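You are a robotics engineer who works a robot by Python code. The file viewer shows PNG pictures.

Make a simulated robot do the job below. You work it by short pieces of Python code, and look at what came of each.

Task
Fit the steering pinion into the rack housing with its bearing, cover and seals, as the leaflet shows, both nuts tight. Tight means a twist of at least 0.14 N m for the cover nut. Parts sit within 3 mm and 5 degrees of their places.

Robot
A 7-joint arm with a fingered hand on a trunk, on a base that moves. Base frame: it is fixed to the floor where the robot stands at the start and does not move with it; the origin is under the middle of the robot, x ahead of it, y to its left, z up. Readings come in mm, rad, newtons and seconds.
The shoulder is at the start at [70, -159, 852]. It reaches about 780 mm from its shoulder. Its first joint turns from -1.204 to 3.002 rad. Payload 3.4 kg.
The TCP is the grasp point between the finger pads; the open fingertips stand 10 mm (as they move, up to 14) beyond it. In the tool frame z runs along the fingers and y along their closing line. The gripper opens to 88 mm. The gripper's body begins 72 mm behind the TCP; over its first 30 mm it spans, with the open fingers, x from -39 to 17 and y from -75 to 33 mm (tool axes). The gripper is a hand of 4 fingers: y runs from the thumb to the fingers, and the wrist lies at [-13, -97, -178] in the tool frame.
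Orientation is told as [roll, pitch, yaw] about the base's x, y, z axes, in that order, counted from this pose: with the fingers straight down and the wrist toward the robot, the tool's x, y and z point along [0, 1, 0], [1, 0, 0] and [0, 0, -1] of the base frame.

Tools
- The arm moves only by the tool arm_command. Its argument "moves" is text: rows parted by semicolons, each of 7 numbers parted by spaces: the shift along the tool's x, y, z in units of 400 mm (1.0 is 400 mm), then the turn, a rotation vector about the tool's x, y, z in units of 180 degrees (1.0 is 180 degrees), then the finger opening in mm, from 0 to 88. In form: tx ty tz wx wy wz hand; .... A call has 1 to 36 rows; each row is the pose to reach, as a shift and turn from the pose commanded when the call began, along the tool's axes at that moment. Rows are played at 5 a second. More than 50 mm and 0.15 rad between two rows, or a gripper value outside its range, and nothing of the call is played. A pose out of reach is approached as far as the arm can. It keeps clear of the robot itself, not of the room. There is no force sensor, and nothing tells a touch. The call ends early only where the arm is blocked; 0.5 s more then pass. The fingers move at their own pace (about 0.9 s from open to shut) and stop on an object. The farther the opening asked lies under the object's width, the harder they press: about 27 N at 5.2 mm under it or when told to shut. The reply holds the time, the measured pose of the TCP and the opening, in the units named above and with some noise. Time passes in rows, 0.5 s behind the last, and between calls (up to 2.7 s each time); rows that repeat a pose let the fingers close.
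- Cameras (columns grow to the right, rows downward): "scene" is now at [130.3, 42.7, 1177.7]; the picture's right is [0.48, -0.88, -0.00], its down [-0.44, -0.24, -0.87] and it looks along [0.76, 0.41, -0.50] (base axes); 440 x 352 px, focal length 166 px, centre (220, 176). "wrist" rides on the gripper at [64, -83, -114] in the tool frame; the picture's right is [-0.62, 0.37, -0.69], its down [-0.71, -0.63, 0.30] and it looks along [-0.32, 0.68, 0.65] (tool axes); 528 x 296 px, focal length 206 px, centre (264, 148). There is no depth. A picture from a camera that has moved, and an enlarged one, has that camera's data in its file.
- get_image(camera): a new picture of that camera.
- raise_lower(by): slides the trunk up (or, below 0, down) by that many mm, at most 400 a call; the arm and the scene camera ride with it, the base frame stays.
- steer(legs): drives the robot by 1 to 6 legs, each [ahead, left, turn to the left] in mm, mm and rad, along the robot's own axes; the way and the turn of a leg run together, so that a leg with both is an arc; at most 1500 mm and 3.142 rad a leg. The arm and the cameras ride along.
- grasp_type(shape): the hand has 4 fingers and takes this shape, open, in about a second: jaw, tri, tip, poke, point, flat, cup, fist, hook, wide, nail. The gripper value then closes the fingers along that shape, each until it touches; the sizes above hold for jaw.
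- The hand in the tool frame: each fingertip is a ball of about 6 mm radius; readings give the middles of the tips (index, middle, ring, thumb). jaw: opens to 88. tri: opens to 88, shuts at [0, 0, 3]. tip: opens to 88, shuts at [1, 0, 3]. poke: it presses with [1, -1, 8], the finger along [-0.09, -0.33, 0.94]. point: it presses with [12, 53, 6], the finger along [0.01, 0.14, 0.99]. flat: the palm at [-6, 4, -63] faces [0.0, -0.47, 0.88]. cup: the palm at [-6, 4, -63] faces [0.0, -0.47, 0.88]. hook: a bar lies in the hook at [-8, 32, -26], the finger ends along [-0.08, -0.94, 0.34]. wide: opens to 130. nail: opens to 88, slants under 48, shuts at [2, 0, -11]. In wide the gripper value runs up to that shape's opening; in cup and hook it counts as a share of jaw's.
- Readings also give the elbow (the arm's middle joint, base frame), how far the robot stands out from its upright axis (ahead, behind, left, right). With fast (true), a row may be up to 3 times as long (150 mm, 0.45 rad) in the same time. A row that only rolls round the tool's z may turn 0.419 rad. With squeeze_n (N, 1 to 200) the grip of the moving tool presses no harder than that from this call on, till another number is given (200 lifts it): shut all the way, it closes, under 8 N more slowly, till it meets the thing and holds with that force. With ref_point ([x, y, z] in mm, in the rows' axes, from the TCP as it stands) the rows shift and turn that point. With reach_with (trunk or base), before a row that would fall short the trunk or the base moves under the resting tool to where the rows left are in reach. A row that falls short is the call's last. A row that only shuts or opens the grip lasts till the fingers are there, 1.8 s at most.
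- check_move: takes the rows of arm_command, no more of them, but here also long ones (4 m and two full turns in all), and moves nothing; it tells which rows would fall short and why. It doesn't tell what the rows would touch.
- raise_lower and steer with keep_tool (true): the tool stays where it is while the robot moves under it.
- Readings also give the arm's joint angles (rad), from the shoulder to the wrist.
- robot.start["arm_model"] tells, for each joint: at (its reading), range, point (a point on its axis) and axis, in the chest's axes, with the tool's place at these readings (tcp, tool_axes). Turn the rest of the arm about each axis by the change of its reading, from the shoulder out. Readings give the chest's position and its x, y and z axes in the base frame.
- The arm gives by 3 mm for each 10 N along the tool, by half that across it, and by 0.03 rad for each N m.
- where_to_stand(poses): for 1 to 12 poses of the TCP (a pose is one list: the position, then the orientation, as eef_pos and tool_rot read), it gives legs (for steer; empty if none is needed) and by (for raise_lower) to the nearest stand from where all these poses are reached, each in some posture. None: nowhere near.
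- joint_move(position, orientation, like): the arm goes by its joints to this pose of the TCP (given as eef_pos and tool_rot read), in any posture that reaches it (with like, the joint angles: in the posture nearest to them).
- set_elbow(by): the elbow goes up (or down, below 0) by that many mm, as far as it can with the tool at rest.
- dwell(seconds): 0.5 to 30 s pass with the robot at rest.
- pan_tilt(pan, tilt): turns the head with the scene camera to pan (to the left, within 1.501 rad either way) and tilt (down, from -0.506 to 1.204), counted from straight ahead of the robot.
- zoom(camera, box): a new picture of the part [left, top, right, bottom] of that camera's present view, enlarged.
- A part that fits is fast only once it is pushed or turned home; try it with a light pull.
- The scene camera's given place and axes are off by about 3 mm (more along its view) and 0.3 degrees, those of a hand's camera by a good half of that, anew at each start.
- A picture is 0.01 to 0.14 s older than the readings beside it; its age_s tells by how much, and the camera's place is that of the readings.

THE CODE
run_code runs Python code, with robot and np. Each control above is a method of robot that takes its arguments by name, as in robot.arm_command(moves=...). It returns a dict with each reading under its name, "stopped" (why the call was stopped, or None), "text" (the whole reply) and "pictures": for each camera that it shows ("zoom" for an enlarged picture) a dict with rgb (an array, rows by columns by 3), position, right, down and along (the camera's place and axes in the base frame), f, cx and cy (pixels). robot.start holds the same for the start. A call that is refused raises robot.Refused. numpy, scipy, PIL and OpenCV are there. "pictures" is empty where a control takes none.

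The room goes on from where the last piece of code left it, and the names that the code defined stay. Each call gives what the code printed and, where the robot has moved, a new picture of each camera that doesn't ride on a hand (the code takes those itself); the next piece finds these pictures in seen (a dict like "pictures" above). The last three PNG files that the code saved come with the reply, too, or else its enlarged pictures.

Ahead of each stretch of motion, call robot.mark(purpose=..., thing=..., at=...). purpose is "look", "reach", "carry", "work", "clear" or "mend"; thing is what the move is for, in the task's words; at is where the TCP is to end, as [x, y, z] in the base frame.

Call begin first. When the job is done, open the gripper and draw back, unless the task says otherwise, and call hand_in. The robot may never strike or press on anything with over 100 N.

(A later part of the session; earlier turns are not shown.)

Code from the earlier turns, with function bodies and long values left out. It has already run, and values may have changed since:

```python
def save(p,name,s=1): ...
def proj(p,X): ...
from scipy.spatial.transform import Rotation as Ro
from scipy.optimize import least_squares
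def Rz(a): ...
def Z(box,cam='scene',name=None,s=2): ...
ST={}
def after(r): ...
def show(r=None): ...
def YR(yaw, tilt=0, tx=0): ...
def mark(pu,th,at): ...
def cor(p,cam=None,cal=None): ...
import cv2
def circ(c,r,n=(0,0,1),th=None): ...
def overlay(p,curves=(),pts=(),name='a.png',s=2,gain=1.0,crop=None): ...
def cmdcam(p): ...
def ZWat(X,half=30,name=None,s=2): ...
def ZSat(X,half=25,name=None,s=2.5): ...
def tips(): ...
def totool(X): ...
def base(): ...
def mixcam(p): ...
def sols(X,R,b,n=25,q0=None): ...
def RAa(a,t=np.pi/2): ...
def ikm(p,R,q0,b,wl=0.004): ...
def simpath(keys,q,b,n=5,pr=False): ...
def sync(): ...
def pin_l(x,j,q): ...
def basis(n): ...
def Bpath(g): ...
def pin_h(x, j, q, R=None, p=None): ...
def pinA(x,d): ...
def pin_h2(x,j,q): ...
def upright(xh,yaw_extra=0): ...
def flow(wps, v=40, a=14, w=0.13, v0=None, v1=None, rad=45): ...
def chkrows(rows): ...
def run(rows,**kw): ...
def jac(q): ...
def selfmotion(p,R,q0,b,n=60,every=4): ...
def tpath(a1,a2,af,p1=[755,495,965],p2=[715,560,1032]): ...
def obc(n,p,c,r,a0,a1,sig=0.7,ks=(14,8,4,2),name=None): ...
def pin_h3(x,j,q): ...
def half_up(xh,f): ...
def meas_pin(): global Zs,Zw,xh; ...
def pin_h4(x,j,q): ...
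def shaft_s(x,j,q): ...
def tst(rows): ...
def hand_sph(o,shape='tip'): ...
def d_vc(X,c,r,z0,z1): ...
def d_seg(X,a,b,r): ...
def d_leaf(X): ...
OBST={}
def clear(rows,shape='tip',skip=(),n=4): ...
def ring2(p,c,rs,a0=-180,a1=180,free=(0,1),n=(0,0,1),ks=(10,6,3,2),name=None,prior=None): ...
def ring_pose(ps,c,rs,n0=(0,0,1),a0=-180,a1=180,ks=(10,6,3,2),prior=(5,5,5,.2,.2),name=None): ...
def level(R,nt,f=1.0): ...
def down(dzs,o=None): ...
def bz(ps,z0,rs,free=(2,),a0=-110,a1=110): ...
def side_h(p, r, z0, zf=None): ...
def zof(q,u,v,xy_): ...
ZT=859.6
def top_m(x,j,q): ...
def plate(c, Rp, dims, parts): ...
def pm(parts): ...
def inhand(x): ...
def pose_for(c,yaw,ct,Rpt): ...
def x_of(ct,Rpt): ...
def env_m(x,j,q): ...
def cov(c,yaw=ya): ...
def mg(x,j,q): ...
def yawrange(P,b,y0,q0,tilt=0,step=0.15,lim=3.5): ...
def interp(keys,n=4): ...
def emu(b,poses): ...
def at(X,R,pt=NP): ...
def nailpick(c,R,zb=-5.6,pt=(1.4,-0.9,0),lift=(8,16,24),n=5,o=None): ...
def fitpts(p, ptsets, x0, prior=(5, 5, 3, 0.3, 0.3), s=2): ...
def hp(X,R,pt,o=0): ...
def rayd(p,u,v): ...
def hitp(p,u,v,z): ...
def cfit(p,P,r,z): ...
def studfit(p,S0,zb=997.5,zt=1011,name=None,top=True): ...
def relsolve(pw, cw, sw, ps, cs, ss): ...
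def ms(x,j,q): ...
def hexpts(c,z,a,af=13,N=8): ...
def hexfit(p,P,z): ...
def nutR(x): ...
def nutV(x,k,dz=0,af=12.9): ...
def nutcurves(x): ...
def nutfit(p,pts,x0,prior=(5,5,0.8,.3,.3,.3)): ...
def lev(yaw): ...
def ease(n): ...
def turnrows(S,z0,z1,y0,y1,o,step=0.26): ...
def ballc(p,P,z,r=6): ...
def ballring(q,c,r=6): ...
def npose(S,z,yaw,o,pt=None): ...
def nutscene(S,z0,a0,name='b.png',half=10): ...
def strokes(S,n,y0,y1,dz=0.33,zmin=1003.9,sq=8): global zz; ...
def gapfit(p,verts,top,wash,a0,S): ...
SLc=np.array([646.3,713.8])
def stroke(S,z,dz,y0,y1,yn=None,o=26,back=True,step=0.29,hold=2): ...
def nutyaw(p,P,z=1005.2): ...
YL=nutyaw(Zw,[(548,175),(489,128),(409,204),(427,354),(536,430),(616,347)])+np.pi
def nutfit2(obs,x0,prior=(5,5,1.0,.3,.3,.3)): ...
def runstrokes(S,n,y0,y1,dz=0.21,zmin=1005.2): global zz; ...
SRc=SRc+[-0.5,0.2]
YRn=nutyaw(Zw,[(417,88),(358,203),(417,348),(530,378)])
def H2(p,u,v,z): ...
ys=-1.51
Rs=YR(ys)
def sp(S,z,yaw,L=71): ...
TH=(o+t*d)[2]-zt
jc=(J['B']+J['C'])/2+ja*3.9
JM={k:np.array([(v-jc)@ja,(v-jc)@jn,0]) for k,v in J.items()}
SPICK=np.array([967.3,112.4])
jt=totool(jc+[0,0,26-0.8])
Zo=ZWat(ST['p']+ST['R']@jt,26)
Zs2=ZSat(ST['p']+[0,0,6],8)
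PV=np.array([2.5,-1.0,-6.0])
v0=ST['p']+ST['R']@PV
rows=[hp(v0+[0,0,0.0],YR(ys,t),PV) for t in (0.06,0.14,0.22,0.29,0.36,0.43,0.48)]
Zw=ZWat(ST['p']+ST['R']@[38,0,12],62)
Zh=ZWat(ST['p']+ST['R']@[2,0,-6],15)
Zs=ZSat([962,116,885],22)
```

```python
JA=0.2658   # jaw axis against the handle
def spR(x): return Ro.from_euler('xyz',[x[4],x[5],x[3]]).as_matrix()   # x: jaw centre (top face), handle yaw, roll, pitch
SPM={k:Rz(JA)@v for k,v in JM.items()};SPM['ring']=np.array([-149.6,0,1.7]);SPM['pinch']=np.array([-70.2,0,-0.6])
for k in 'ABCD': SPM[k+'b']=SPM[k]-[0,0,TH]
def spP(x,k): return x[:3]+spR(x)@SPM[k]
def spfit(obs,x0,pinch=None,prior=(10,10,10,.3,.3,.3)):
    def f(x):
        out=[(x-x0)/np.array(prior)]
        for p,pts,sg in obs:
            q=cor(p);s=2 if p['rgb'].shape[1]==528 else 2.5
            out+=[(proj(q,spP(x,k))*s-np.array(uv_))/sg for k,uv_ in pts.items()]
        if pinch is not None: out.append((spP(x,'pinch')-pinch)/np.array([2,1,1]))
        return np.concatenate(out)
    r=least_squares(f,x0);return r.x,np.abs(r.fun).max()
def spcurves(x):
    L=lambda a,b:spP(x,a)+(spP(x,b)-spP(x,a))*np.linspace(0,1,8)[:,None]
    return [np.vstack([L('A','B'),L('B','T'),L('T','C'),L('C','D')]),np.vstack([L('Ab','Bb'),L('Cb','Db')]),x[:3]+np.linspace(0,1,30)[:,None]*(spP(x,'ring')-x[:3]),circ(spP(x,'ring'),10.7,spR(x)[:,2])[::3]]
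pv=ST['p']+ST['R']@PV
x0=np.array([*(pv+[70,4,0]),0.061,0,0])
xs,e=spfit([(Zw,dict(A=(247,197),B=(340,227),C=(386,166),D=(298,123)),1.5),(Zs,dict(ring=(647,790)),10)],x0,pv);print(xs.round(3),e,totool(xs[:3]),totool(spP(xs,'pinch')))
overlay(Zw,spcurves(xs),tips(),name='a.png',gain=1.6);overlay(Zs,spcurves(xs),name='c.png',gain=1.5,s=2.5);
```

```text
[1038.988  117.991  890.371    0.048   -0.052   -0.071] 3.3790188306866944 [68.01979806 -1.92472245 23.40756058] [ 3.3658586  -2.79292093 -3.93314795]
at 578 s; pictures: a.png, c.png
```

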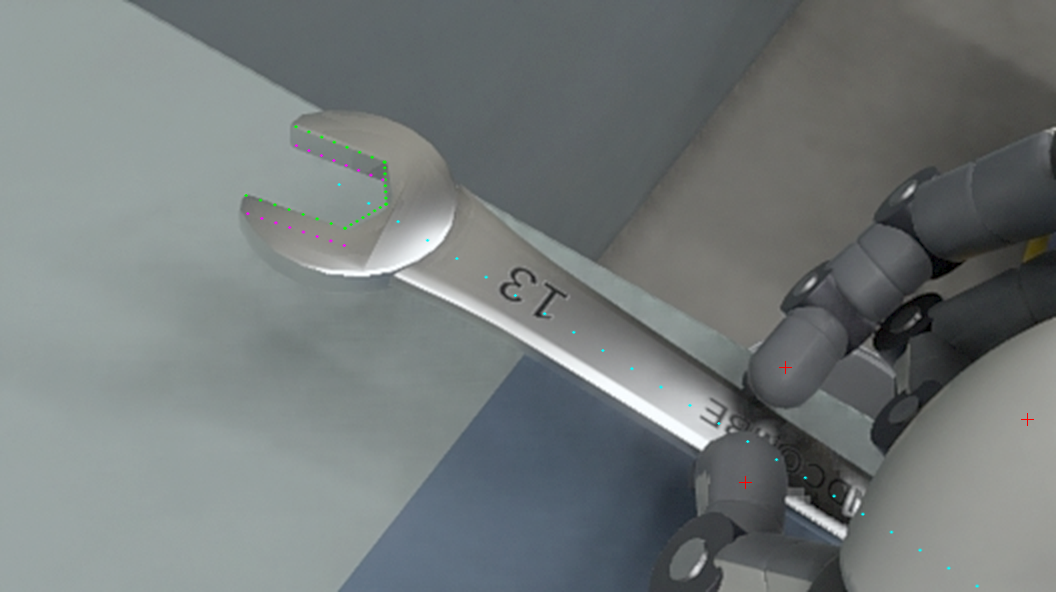

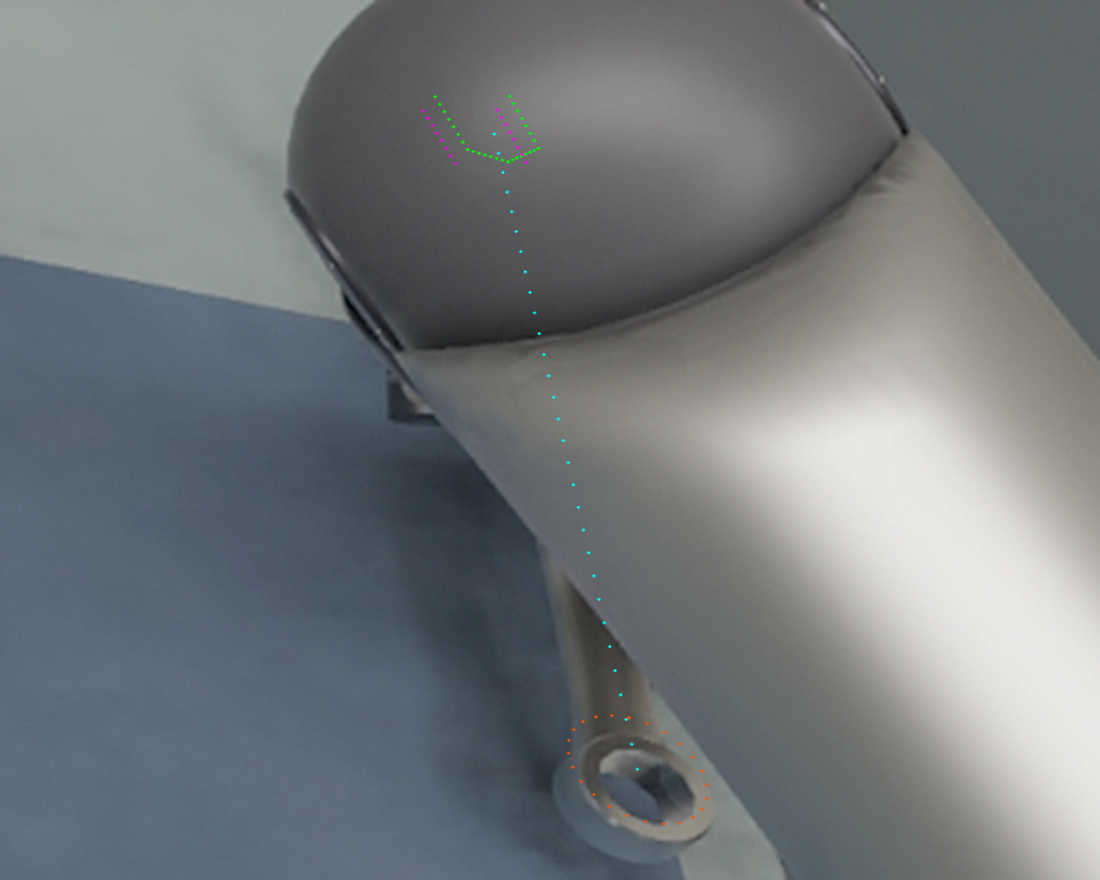

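```python
Zh0=Zh;Zw0=Zw
r=robot.dwell(seconds=3);after(r);show(r)
Zh=ZWat(ST['p']+ST['R']@[2,0,-6],15);Zw=ZWat(ST['p']+ST['R']@[38,0,12],62)
def g(p): return cv2.cvtColor(p['rgb'],cv2.COLOR_RGB2GRAY).astype(np.float32)
def shift(p0,p1,box):
    a=g(p0)[box[1]//2:box[3]//2,box[0]//2:box[2]//2];b=g(p1)
    m=cv2.matchTemplate(b,a,cv2.TM_CCOEFF_NORMED);j,i=np.unravel_index(m.argmax(),m.shape)
    sx=0.5*(m[j,i-1]-m[j,i+1])/(m[j,i-1]-2*m[j,i]+m[j,i+1]);sy=0.5*(m[j-1,i]-m[j+1,i])/(m[j-1,i]-2*m[j,i]+m[j+1,i])
    return np.round([2*(i+sx-box[0]//2),2*(j+sy-box[1]//2),m.max()],2)
print('letters',shift(Zh0,Zh,(280,150,430,310)),shift(Zh0,Zh,(700,420,930,580)),'index',shift(Zh0,Zh,(460,20,620,200)),'head',shift(Zw0,Zw,(230,100,470,290)))
overlay(Zw,spcurves(xs),tips(),name='a.png',gain=1.6);overlay(Zh,[],tips(),name='b.png',gain=2.0);
```

```text
t 581.4 stop None eef [968.2, 113.0, 880.4] [0.481, -0.001, -1.51] cam-derived [968.  112.9 881. ] [ 0.4817 -0.0004 -1.5098] 
 cmd [968.1 111.7 879.7] [ 0.48  0.   -1.51] w 6.2 [[4.5, 9.4, -9.9], [-7.1, -2.1, -49.7], [-22.0, -4.2, -55.2], [2.1, -11.7, -10.8]] 
 q [2.323, 2.039, 0.901, 1.724, -2.656, -1.527, 2.143] elbow [594.1, 93.5, 1021.9] chest z 1107.7
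letters [-0.69  0.45  1.  ] [5.4  0.89 0.71] index [-0.05  0.07  1.  ] head [0.09 0.89 0.97]
at 581 s; pictures: scene, a.png, b.png
```

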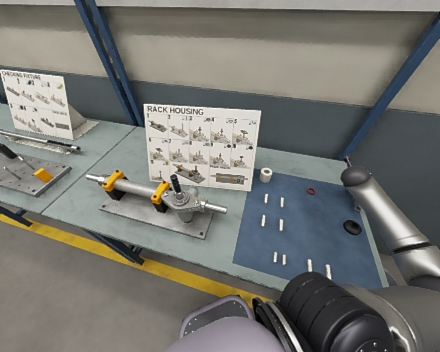

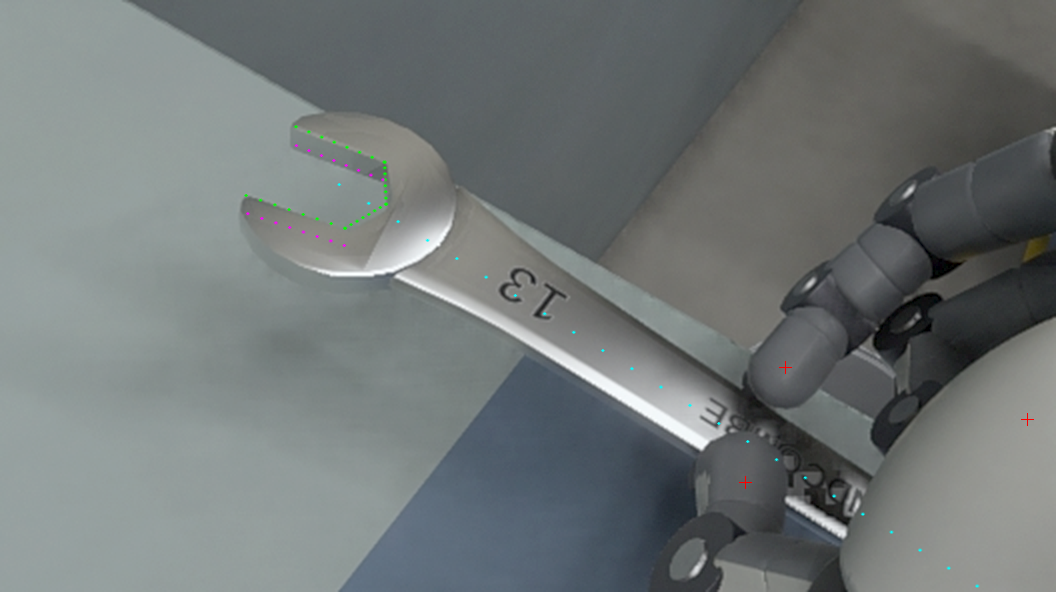

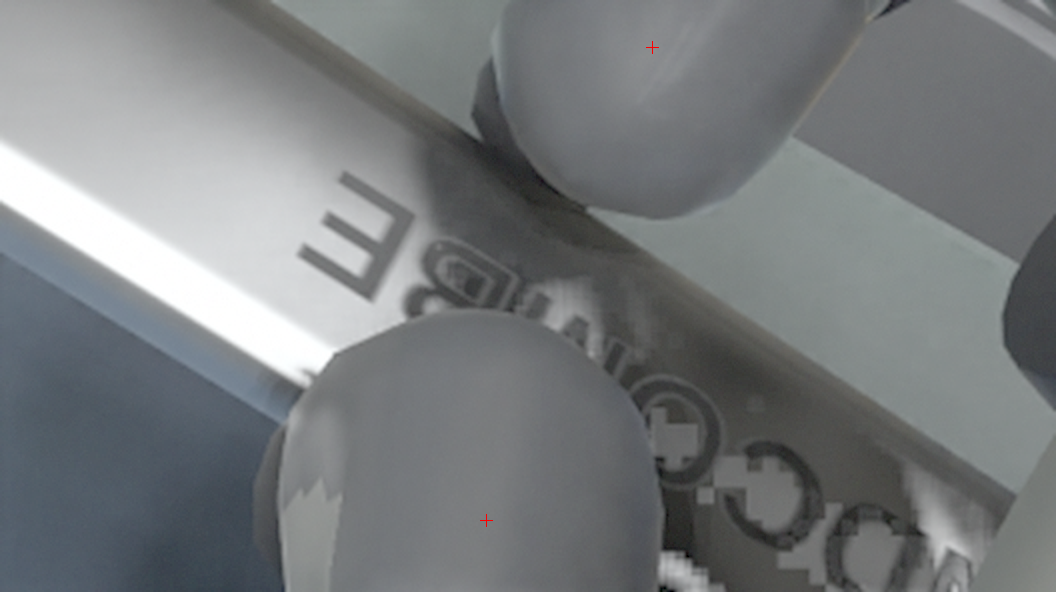

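```python
sct=totool(xs[:3]);sRt=ST['R'].T@spR(xs)
def spose(jaw,az,o=0): p,R=pose_for(jaw,az,sct,sRt);return (p,R,o)
def dirv(a): return np.array([np.cos(a),np.sin(a),0])
def spin(pinch,az): return spose(np.array(pinch)+70*dirv(az),az)
def onnut(S,z,az,out=0): return spose(np.array([S[0],S[1],z])-out*dirv(az+JA),az)
azR=YRn-JA+2*np.pi/3+np.pi/2;azL=YL-JA+np.pi/2;print(azR,azL)
wA=[spin([955,160,920],0.3),spin([865,360,985],1.7)]
wB=[spin([775,575,1035],3.0),onnut(SRc,1030,azR,22),onnut(SRc,1016,azR,17)]
later=[onnut(SRc,1005,azR,15),onnut(SRc,1005,azR),onnut(SRc,1005,azR-1.0),onnut(SRc,1005,azR-1.0,18),onnut(SRc,1030,azR-0.9,30),spin([770,720,1035],3.5),onnut(SLc,1025,azL,20),onnut(SLc,1005,azL,15),onnut(SLc,1005,azL),onnut(SLc,1005,azL-1.0),onnut(SLc,1005,azL-np.pi/3,15),onnut(SLc,1005,azL-np.pi/3-0.55)]
print(simpath([(ST['p'],ST['R'])]+[(p,R) for p,R,o in wA+wB+later],np.array(ST['r']['joint angles']),base(),n=8,pr=True))
for w in later: print(simpath([w[:2],w[:2]],np.array([1.9,0.6,1.3,1.3,-0.9,-1.3,-0.8]),base(),n=3)[:2],clear([(w[0],w[1],8)],'nail',n=3))
```

```text
3.5824427398841965 4.17308316563525
     [ 1.52  1.95  1.51  1.85 -2.29 -1.34  2.13] [ 592.   77. 1110.]
     [ 1.6   2.02  1.67  2.15 -1.65 -0.99  0.87] [ 575.   70. 1108.]
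     [ 1.76  1.23  1.61  1.78 -1.01 -1.23 -0.07] [ 733.  215. 1132.]
     [ 1.78  0.75  1.51  1.41 -0.79 -1.41 -0.54] [ 757.  345. 1152.]
     [ 1.84  0.76  1.38  1.45 -0.72 -1.34 -0.58] [ 755.  339. 1161.]
     [ 1.87  0.77  1.31  1.47 -0.69 -1.29 -0.62] [ 754.  337. 1165.]
     [ 1.91  0.81  1.26  1.56 -0.67 -1.25 -0.6 ] [ 753.  324. 1172.]
     [ 2.21  1.38  1.09  2.26 -1.4  -0.91  0.68] [ 707.  173. 1145.]
     [ 2.13  1.39  1.17  2.21 -1.37 -0.94  0.61] [ 706.  171. 1138.]
     [ 2.09  1.33  1.26  2.07 -1.21 -1.    0.41] [ 714.  185. 1147.]
     [ 1.8   0.5   1.42  1.   -0.71 -1.44 -0.63] [ 744.  412. 1163.]
     [ 1.75 -0.18  1.21  0.2  -0.5  -1.89 -1.24] [ 635.  565. 1147.]
     [ 1.71 -0.18  1.26  0.2  -0.57 -1.89 -1.26] [ 636.  566. 1136.]
     [ 1.79 -0.08  1.06  0.45 -0.35 -1.81 -1.23] [ 660.  545. 1154.]
     [ 2.23  0.57  0.77  1.57 -0.32 -0.81 -0.47] [ 724.  364. 1244.]
     [ 2.21  0.59  0.8   1.54 -0.37 -0.81 -0.42] [ 728.  360. 1237.]
     [ 2.64  0.6   0.44  2.06 -0.71 -0.31  0.43] [ 679.  307. 1304.]
(np.float64(11.2), np.float64(0.09), np.float64(0.28), array([ 2.64,  0.6 ,  0.44,  2.06, -0.71, -0.31,  0.43]), array([ 679.,  307., 1304.]))
(np.float64(0.0), np.float64(0.72)) [(34.7, 'flange', 'itip', 0), (45.1, 'rack', 'itip', 0), (56.1, 'shaft', 'idip', 0)]
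(np.float64(0.0), np.float64(0.74)) [(24.1, 'flange', 'itip', 0), (40.1, 'rack', 'itip', 0), (44.0, 'shaft', 'idip', 0)]
(np.float64(0.0), np.float64(0.25)) [(44.8, 'rack', 'itip', 0), (53.4, 'flange', 'itip', 0), (61.6, 'studs', 'itip', 0)]
(np.float64(0.0), np.float64(0.31)) [(54.6, 'rack', 'itip', 0), (70.5, 'flange', 'ttip', 0), (78.7, 'studs', 'ttip', 0)]
(np.float64(0.0), np.float64(0.45)) [(81.1, 'rack', 'itip', 0), (87.2, 'flange', 'ttip', 0), (90.5, 'studs', 'ttip', 0)]
(np.float64(0.0), np.float64(0.58)) [(58.8, 'leaflet', 'wrist', 0), (69.5, 'clamp', 'itip', 0), (97.2, 'rack', 'itip', 0)]
(np.float64(11.2), np.float64(0.11)) [(35.8, 'clamp', 'ttip', 0), (55.6, 'rack', 'itip', 0), (72.9, 'flange', 'ttip', 0)]
(np.float64(6.5), np.float64(0.1)) [(15.6, 'clamp', 'ttip', 0), (35.7, 'rack', 'itip', 0), (63.7, 'flange', 'ttip', 0)]
(np.float64(0.0), np.float64(0.18)) [(11.8, 'clamp', 'ttip', 0), (36.0, 'rack', 'itip', 0), (49.6, 'flange', 'ttip', 0)]
(np.float64(0.0), np.float64(0.94)) [(30.1, 'clamp', 'itip', 0), (40.4, 'flange', 'ttip', 0), (43.8, 'rack', 'itip', 0)]
(np.float64(0.0), np.float64(0.97)) [(33.5, 'clamp', 'itip', 0), (51.8, 'rack', 'itip', 0), (52.9, 'flange', 'ttip', 0)]
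(np.float64(0.0), np.float64(0.45)) [(14.8, 'flange', 'ttip', 0), (36.0, 'shaft', 'ttip', 0), (38.5, 'rack', 'ttip', 0)]
at 581 s; pictures: none, as the robot has not moved
```

```python
rows=flow(wA+wB,v=32,a=7,w=0.13,rad=50,v1=4);print(len(rows),clear([(p,R,8) for p,R,o in rows],'nail'))
def spclear(rows):
    out={}
    for i,(p,R,o) in enumerate(rows):
        Rp=R@sRt;c=p+R@sct;X=np.array([c+Rp@[-t,0,-2] for t in np.linspace(-5,155,20)])
        for k,f in OBST.items():
            d=f(X).min()
            if k not in out or d<out[k][0]: out[k]=(round(float(d),1),i)
    return sorted([(v[0],k,v[1]) for k,v in out.items()])[:4]
print(spclear(rows))
k=len(rows)//2
if chkrows(rows[:k]):
    mark('carry','spanner',onnut(SRc,1005,azR)[0])
    r=run(rows[:k])
    Zh1=ZWat(ST['p']+ST['R']@[2,0,-6],15);Zw1=ZWat(ST['p']+ST['R']@[38,0,12],62)
    print('letters',shift(Zh0,Zh1,(280,150,430,310)),'head',shift(Zw0,Zw1,(230,100,470,290)))
    overlay(Zw1,[],tips(),name='a.png',gain=1.6)
    ok=chkrows(rows[k:])
```

```text
32 [(16.0, 'table', 'itip', 0), (39.1, 'flange', 'itip', 31), (55.6, 'rack', 'itip', 31), (57.8, 'shaft', 'idip', 31)]
[(6.5, 'studs', 31), (22.5, 'table', 0), (23.5, 'flange', 31), (31.6, 'shaft', 30)]
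16 every row is in reach
t 585.1 stop None eef [856.5, 386.5, 985.5] [0.413, 0.049, 0.297] cam-derived [857.6 385.  986.5] [0.4142 0.0507 0.2952] 
 cmd [857.1 384.3 985.2] [0.4093 0.0532 0.2948] w 6.2 [[4.5, 9.4, -9.9], [-7.1, -2.1, -49.7], [-22.0, -4.2, -55.2], [2.1, -11.7, -10.8]] 
 q [2.32, 2.007, 1.182, 2.15, -1.707, -1.279, 0.731] elbow [599.8, 92.2, 1033.4] chest z 1104.5
Traceback (most recent call last):
  File "code191", line 16, in <module>
    print('letters',shift(Zh0,Zh1,(280,150,430,310)),'head',shift(Zw0,Zw1,(230,100,470,290)))
                                                            ~~~~~^^^^^^^^^^^^^^^^^^^^^^^^^^^
  File "code189", line 8, in shift
    sx=0.5*(m[j,i-1]-m[j,i+1])/(m[j,i-1]-2*m[j,i]+m[j,i+1]);sy=0.5*(m[j-1,i]-m[j+1,i])/(m[j-1,i]-2*m[j,i]+m[j+1,i])
                                                                             ~^^^^^^^
IndexError: index 202 is out of bounds for axis 0 with size 202
at 585 s; pictures: scene, 907_zoom.png, 908_zoom.png
```

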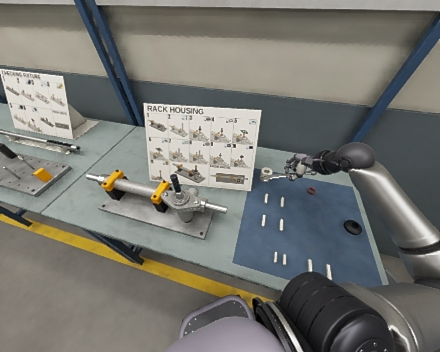

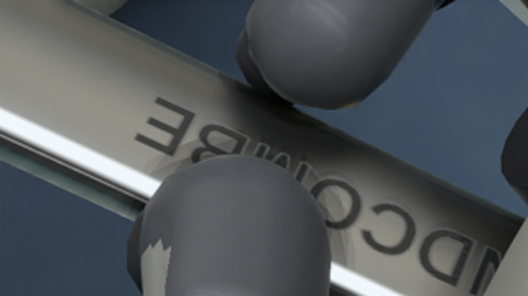

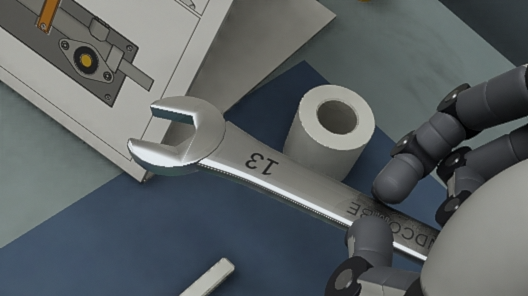

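```python
Zw=ZWat(ST['p']+ST['R']@[36,0,20],55);overlay(Zw,[],tips(),name='a.png',gain=1.6)
Zs=ZSat(ST['p'],28);overlay(Zs,[],name='c.png',gain=1.4,s=2.5)
overlay(Zh1,[],tips(),name='b.png',gain=2.0);
```

```text
at 585 s; pictures: a.png, c.png, b.png
```

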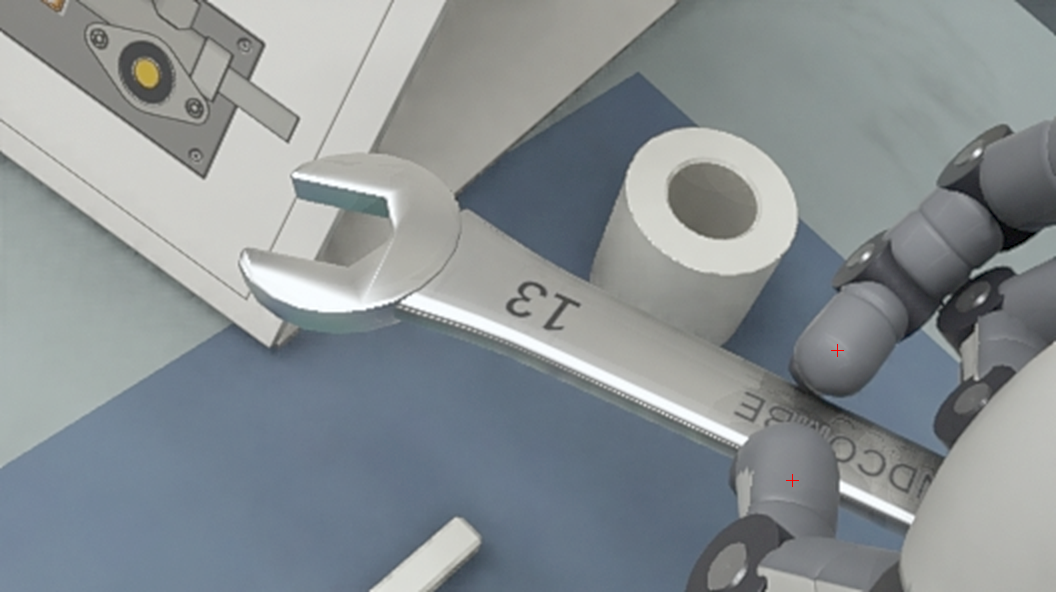

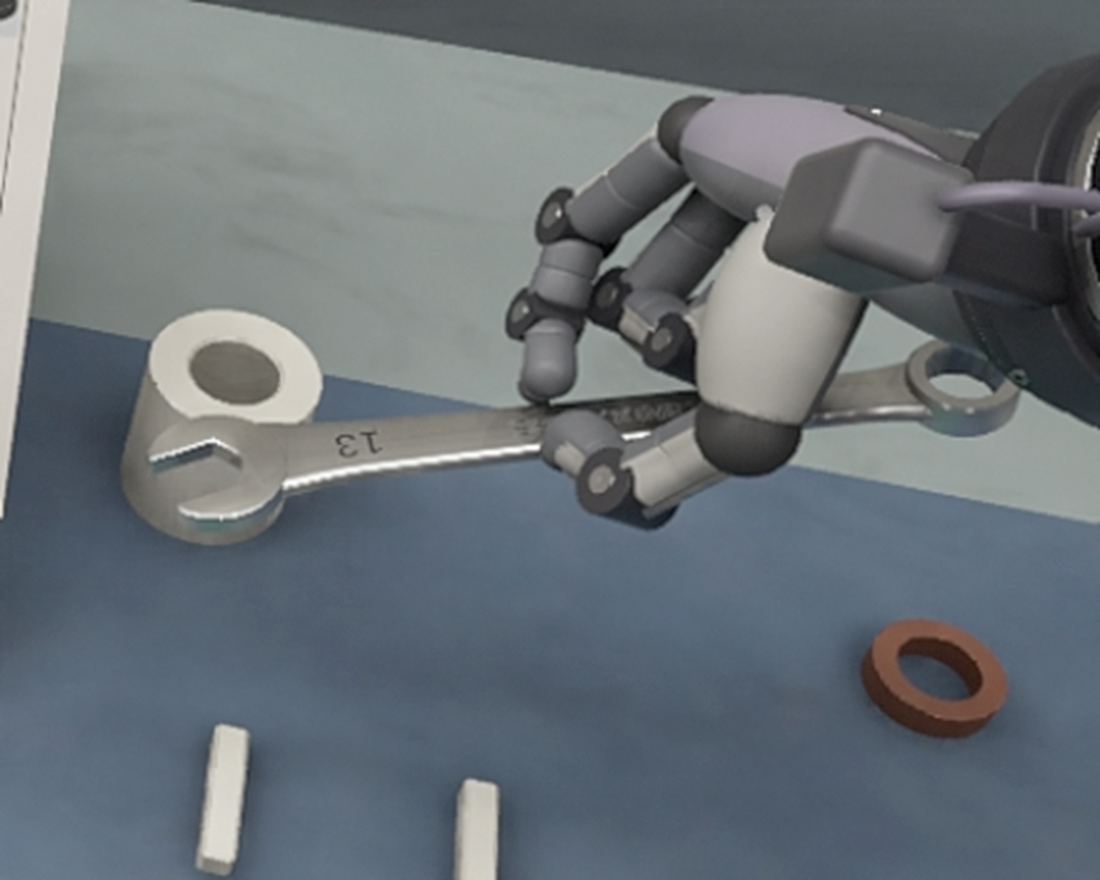

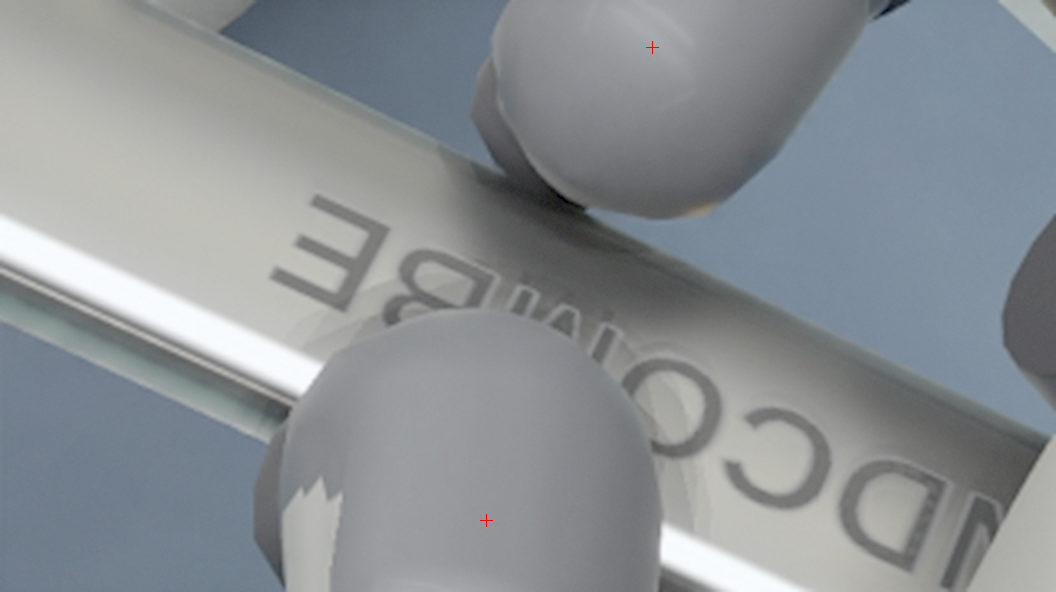

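```python
pv=ST['p']+ST['R']@PV
x0=np.array([*(pv+70*dirv(1.87)-[0,0,15]),1.87,0,0.25])
xs,e=spfit([(Zw,dict(A=(248,250),B=(348,266),C=(388,197),D=(294,175),Cb=(388,218),Db=(296,195)),1.5),(Zs,dict(ring=(963,380)),8)],x0,pv);print(xs.round(3),e,totool(xs[:3]),totool(spP(xs,'pinch')))
overlay(Zw,spcurves(xs),tips(),name='a.png',gain=1.6)
Zr=Z([252,188,292,236],'scene','b.png',2.5)
pw=cmdcam(ST['w']);save(pw,'c.png',2)
```

```text
[833.548 449.043 976.483   1.901   0.037   0.205] 2.0455045904428366 [59.53984367 -3.25721525 35.51521898] [ 1.92082626 -1.58407207 -4.55533661]
at 585 s; pictures: a.png, b.png, c.png
```

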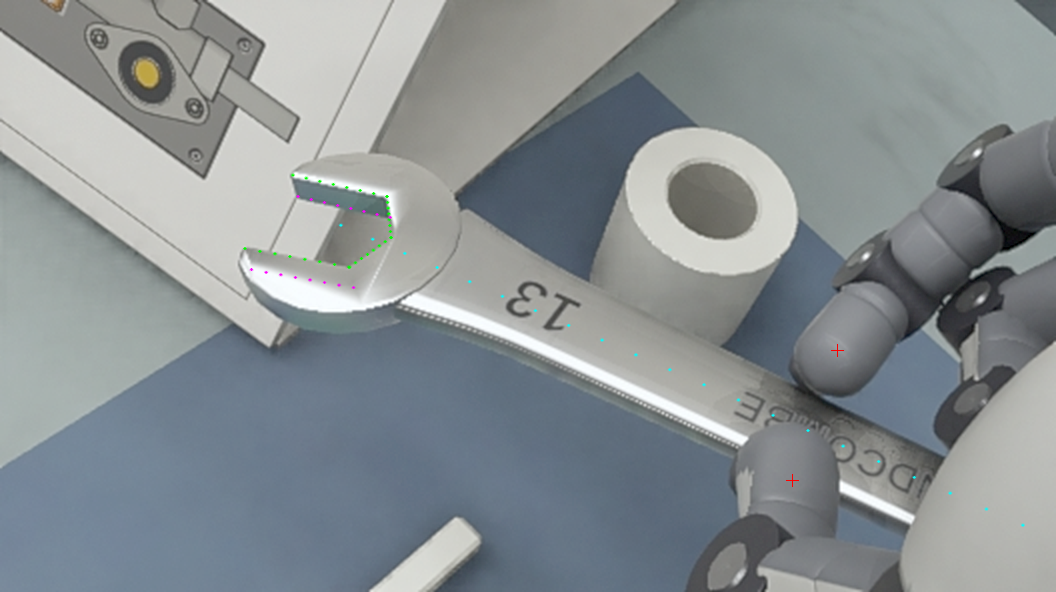

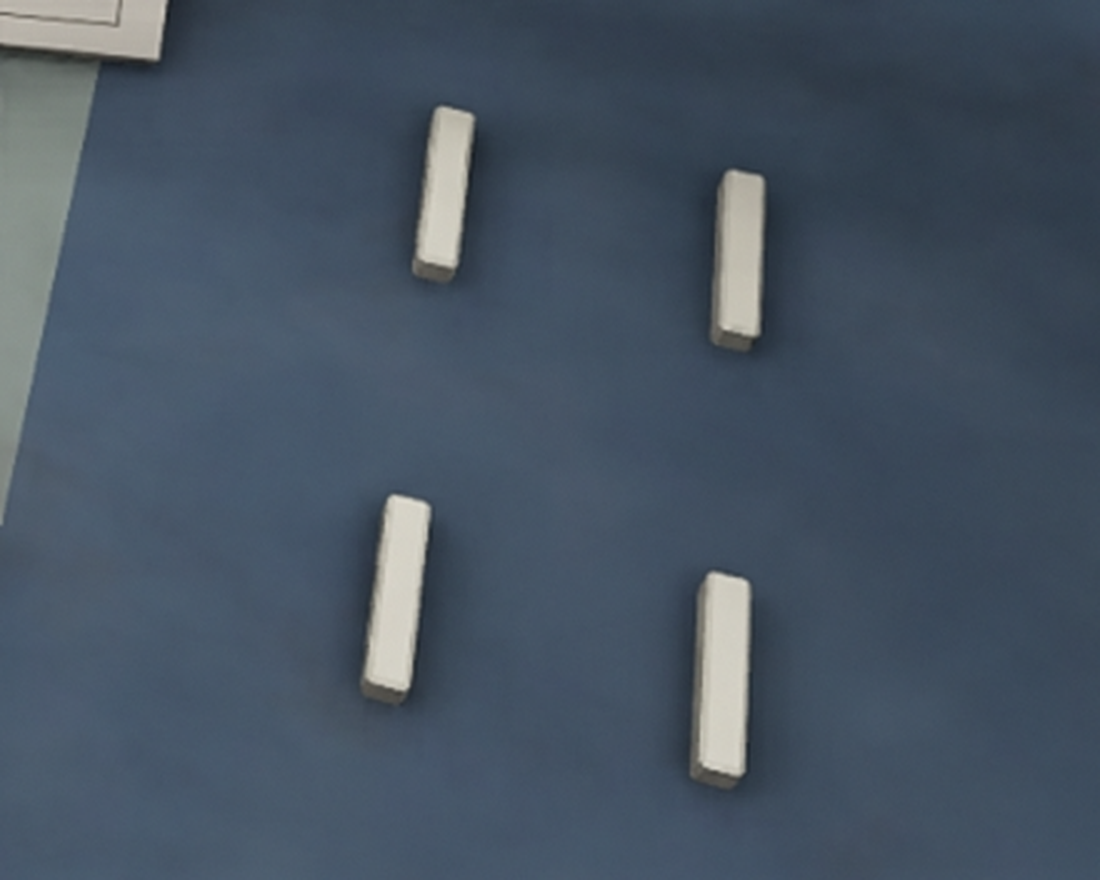

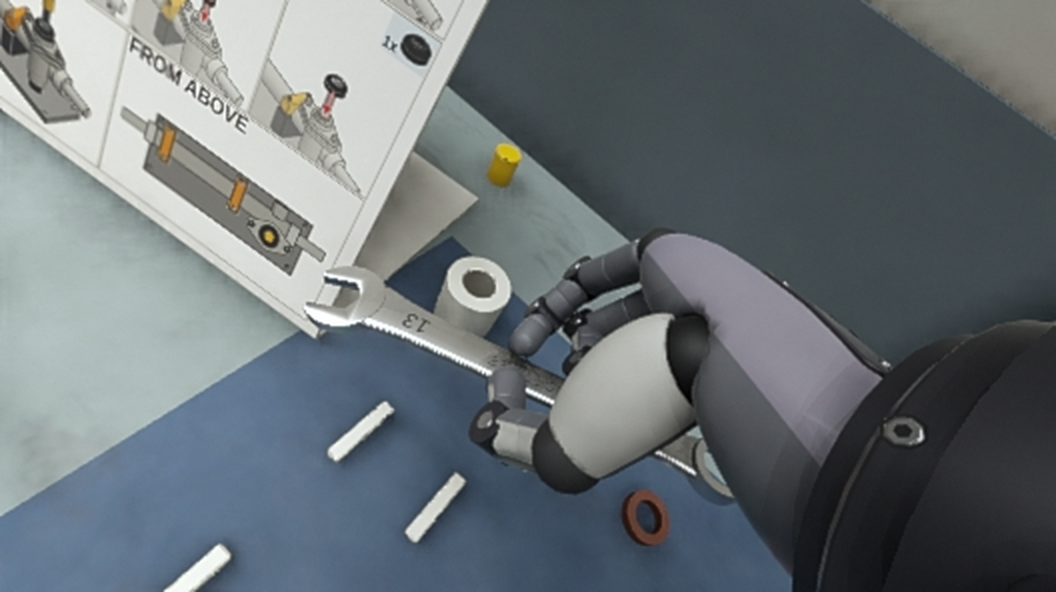

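```python
CAPW=[pw]
def height(p,top,bot):
    B=hitp(p,*bot,ZT);o,d=rayd(p,*top);t=((B-o)[:2]@d[:2])/(d[:2]@d[:2]);return (o+t*d)[2]-ZT
print(height(Zr,(438,265),(434,281)),height(Zr,(739,335),(732,350)))
HR=6
RL_=[hitp(Zr,455,109,ZT+HR),hitp(Zr,438,264,ZT+HR)];RR_=[hitp(Zr,746,172,ZT+HR),hitp(Zr,739,334,ZT+HR)];print(np.round(RL_,1),np.round(RR_,1))
print(hitp(pw,387,404,ZT+HR),hitp(pw,333,452,ZT+HR),hitp(pw,459,477,ZT+HR),hitp(pw,412,534,ZT+HR),'leaflet corner',hitp(Zr,160,60,ZT+1))
print('cap',hitp(pw,500,180,ZT))
RM=(np.mean(RL_,0)+np.mean(RR_,0))/2;print(RM)
```

```text
5.857167628577145 5.672607977620032
[[853.2 426.2 865.6]
 [813.1 423.3 865.6]] [[857.3 366.  865.6]
 [816.8 363.3 865.6]]
[851.20152124 426.16588874 865.6       ] [813.53033542 423.37697324 865.6       ] [854.79460463 365.15858207 865.6       ] [817.56329979 362.3023995  865.6       ] leaflet corner [848.65537586 488.68197965 860.6       ]
cap [1073.98528879  537.41444441  859.6       ]
[835.09433325 394.69864228 865.6       ]
at 585 s; pictures: none, as the robot has not moved
```

```python
PV=totool(spP(xs,'pinch'));az1=1.75
R1=Rz(az1-xs[3])@ST['R'];tg=RM-5*dirv(az1);tg[2]=ZT+9.8
rows=flow([hp(tg+[0,0,45],R1,PV),hp(tg+[0,0,14],R1,PV)],v=20,a=6,w=0.1,rad=15,v1=6)+[hp(tg+[0,0,d],R1,PV) for d in (10,6.5,3.5,1.5,0)]
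print(chkrows(rows),clear([(p,R,8) for p,R,o in rows],'nail'))
mark('mend','spanner',rows[-1][0])
r=run(rows)
Zw=ZWat(ST['p']+ST['R']@[36,0,14],58);overlay(Zw,[],tips(),name='a.png',gain=1.4)
Zs=ZSat(ST['p'],24);overlay(Zs,[],name='c.png',gain=1.4,s=2.5);
```

```text
13 every row is in reach
True [(-3.9, 'table', 'itip', 12), (65.8, 'holder', 'iprox', 12), (87.4, 'leaflet', 'itip', 11), (148.1, 'boot', 'wrist', 12)]
t 588.3 stop None eef [837.5, 391.8, 867.3] [0.414, 0.047, 0.147] cam-derived [838.1 392.  869.1] [0.4141 0.0464 0.1482] 
 cmd [837.3 390.  864.4] [0.4093 0.0532 0.1439] w 0.0 [[2.3, 3.3, -11.3], [-6.8, -2.4, -40.9], [-21.2, -6.0, -46.9], [1.9, -6.6, -12.2]] 
 q [2.218, 2.162, 0.855, 2.265, -2.122, -0.99, 0.956] elbow [560.1, 85.5, 1011.3] chest z 1107.6
at 588 s; pictures: scene, a.png, c.png
```

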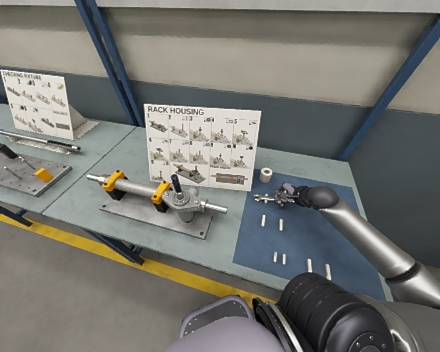

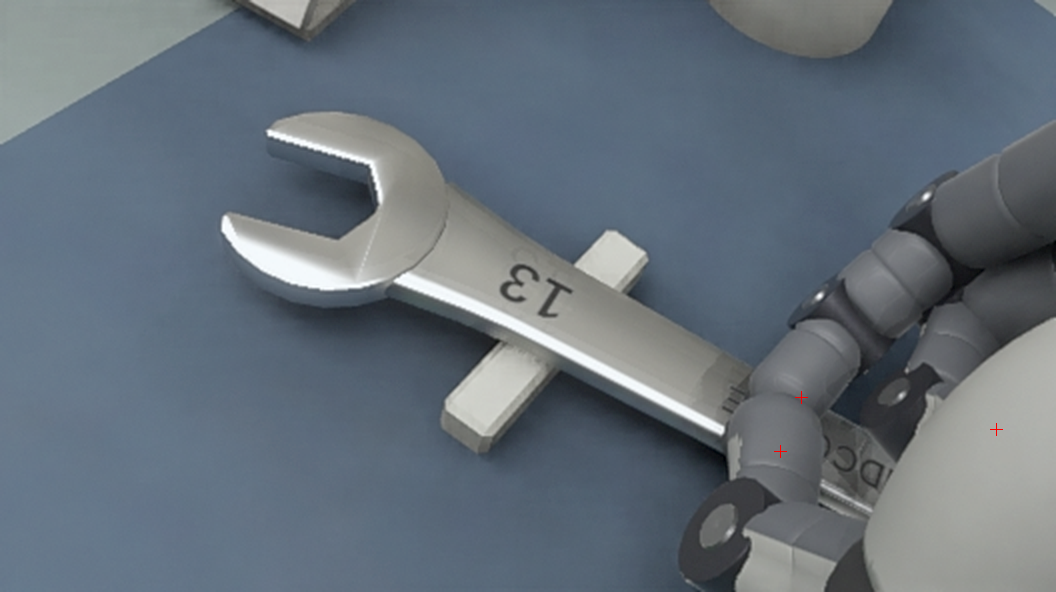

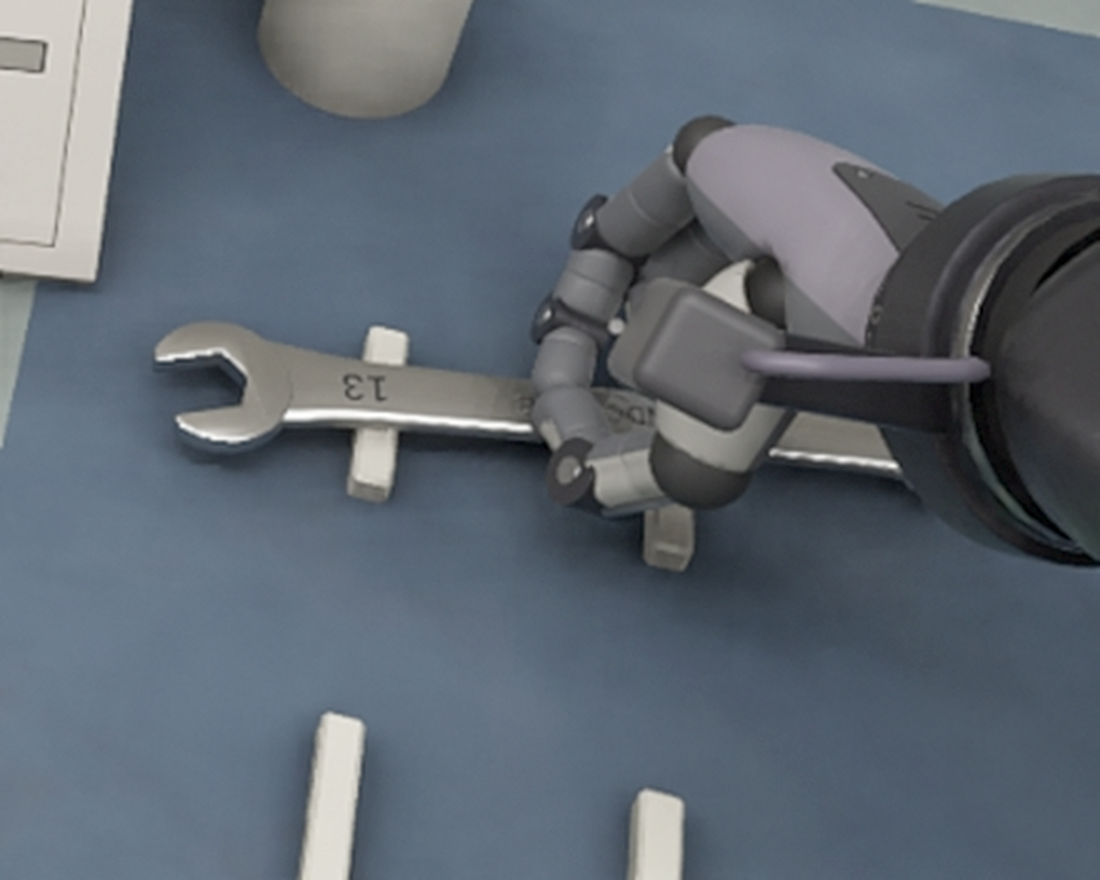

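```python
p0=ST['p'].copy();Rt=YR(az1-np.pi/2)
rows=flow([(p0+[0,0,12],ST['R'],0),(np.array([*RM[:2],ZT+34]),Rt,30)],v=14,a=7,w=0.13,rad=5)
print(chkrows(rows))
mark('mend','spanner',[*RM[:2],ZT+10])
r=run(rows)
r=robot.grasp_type(shape='tri');after(r);ST['o']=r['gripper_width'];print(r['gripper_width'],r['fingertips'])
Zw=ZWat([*(RM[:2]+20*dirv(az1)[:2]),ZT+9],62);overlay(Zw,[],tips(),name='a.png',gain=1.4)
Zs=ZSat(RM,24);overlay(Zs,[],name='c.png',gain=1.4,s=2.5);
```

```text
6 every row is in reach
True
t 590.0 stop None eef [837.3, 397.3, 894.1] [-0.003, -0.005, 0.179] cam-derived [836.4 396.9 894.6] [-0.0001 -0.0053  0.1801] 
 cmd [835.1 394.7 893.6] [0.     0.     0.1792] w 29.1 [[1.1, 21.7, -9.7], [-7.2, -3.0, -40.5], [-21.2, -6.0, -46.9], [0.8, -22.4, -11.0]] 
 q [2.192, 1.874, 0.89, 2.379, -2.332, -1.339, 1.124] elbow [624.5, 99.5, 1056.1] chest z 1107.6
79.1 [[6.0, 46.4, 3.1], [-7.9, 44.1, 4.6], [-21.2, -6.0, -46.9], [1.0, -48.7, 1.3]]
at 591 s; pictures: scene, a.png, c.png
```

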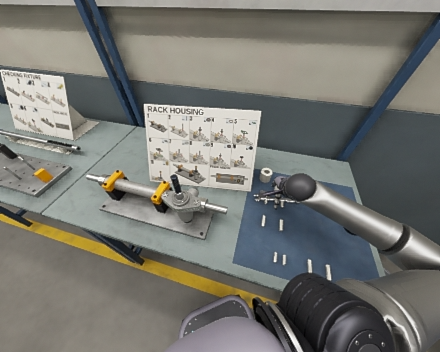

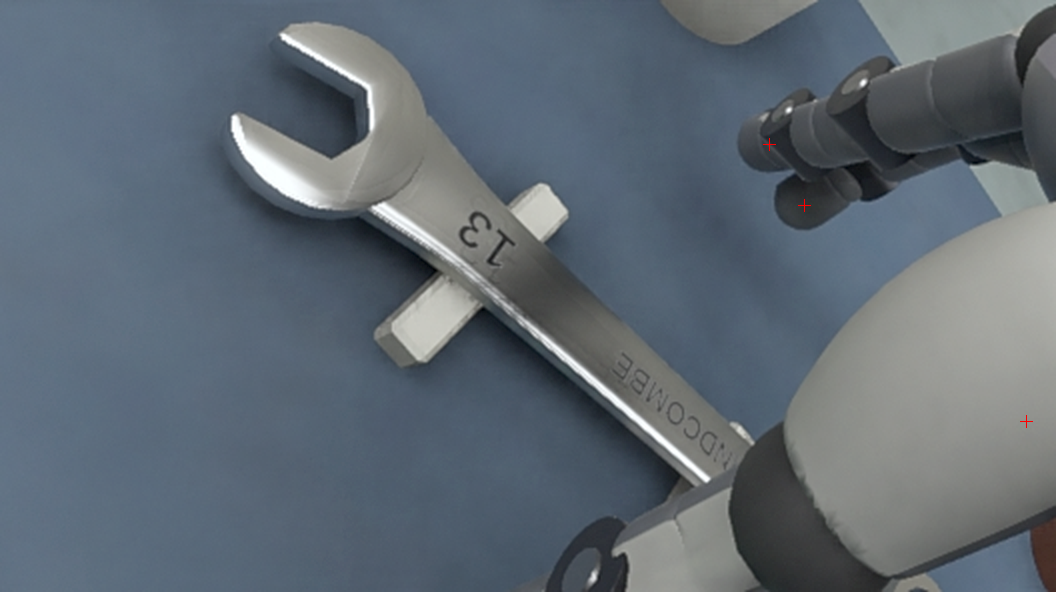

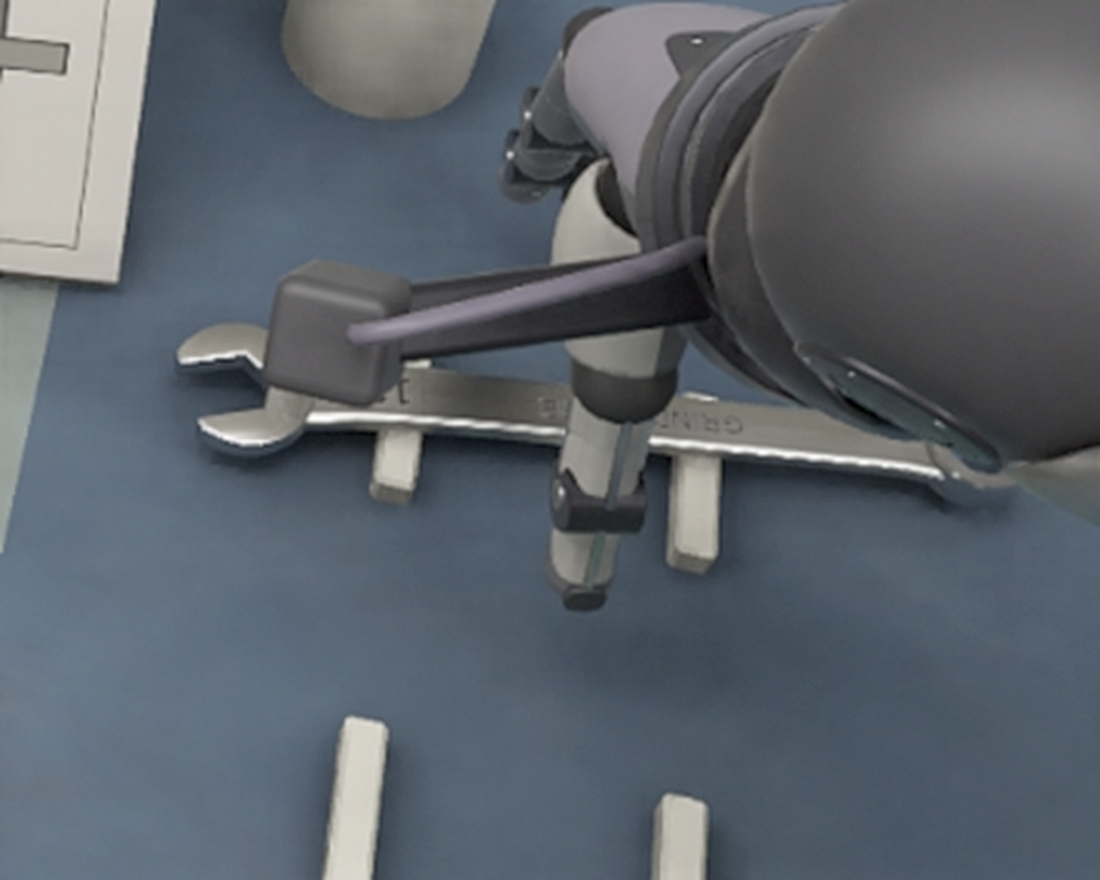

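```python
x0=np.array([*(RM[:2]+65*dirv(az1)[:2]),ZT+9.4,az1,0,0])
xs,e=spfit([(Zw,dict(A=(238,115),B=(333,158),C=(368,92),D=(282,38),Cb=(354,98),Db=(272,50)),1.5)],x0,None,prior=(10,10,.2,.3,.01,.01));print(xs.round(3),e)
far=np.array([hitp(Zw,u,v,ZT+8.3) for u,v in ((560,258),(650,348),(740,437))]);near=np.array([hitp(Zw,u,v,ZT+6) for u,v in ((520,340),(605,413),(690,485))]);print(far.round(1),near.round(1))
def lin(P): k=np.polyfit(P[:,1],P[:,0],1);return k
kf,kn=lin(far),lin(near);km=(kf+kn)/2;az2=np.arctan2(1,km[0]);print('az',az2)
yg=xs[1]-66*np.sin(az2);SG=np.array([np.polyval(km,yg),yg]);print(SG,np.polyval(kf,yg)-np.polyval(kn,yg))
Rt=YR(az2-np.pi/2);TP=np.array([0,-0.7,3.0])
rows=[hp([*SG,ZT+26],Rt,TP,55),hp([*SG,ZT+19],Rt,TP,32),hp([*SG,ZT+13],Rt,TP,24),hp([*SG,ZT+9.5],Rt,TP,22)]
mark('reach','spanner',at([*SG,ZT+7.3],Rt,TP))
r=run(rows)
Zw=ZWat([*SG,ZT+9],25);overlay(Zw,[],tips(),name='a.png',gain=1.6)
Zs=ZSat([*SG,ZT+8],10);overlay(Zs,[],name='c.png',gain=1.4,s=2.5);
```

```text
[822.302 456.963 869.054   1.804  -0.003   0.002] 2.36350972498974
[[841.8 415.3 867.9]
 [846.1 391.6 867.9]
 [850.9 365.6 867.9]] [[827.1 409.1 865.6]
 [831.7 389.  865.6]
 [836.9 367.2 865.6]]
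az 1.7763876124913243
[838.48939624 392.35271593] 14.945472545450343
t 592.4 stop None eef [839.6, 394.1, 871.7] [0.0, -0.004, 0.207] cam-derived [839.4 393.5 871.7] [-0.0004 -0.0045  0.2065] 
 cmd [839.2 392.5 872.1] [0.     0.     0.2056] w 24.9 [[7.0, 16.9, 2.4], [-8.1, 16.7, 3.2], [-21.2, -6.0, -46.9], [-0.4, -17.1, 1.9]] 
 q [2.161, 1.887, 0.838, 2.347, -2.384, -1.25, 1.108] elbow [619.9, 96.7, 1056.8] chest z 1107.6
at 592 s; pictures: scene, a.png, c.png
```

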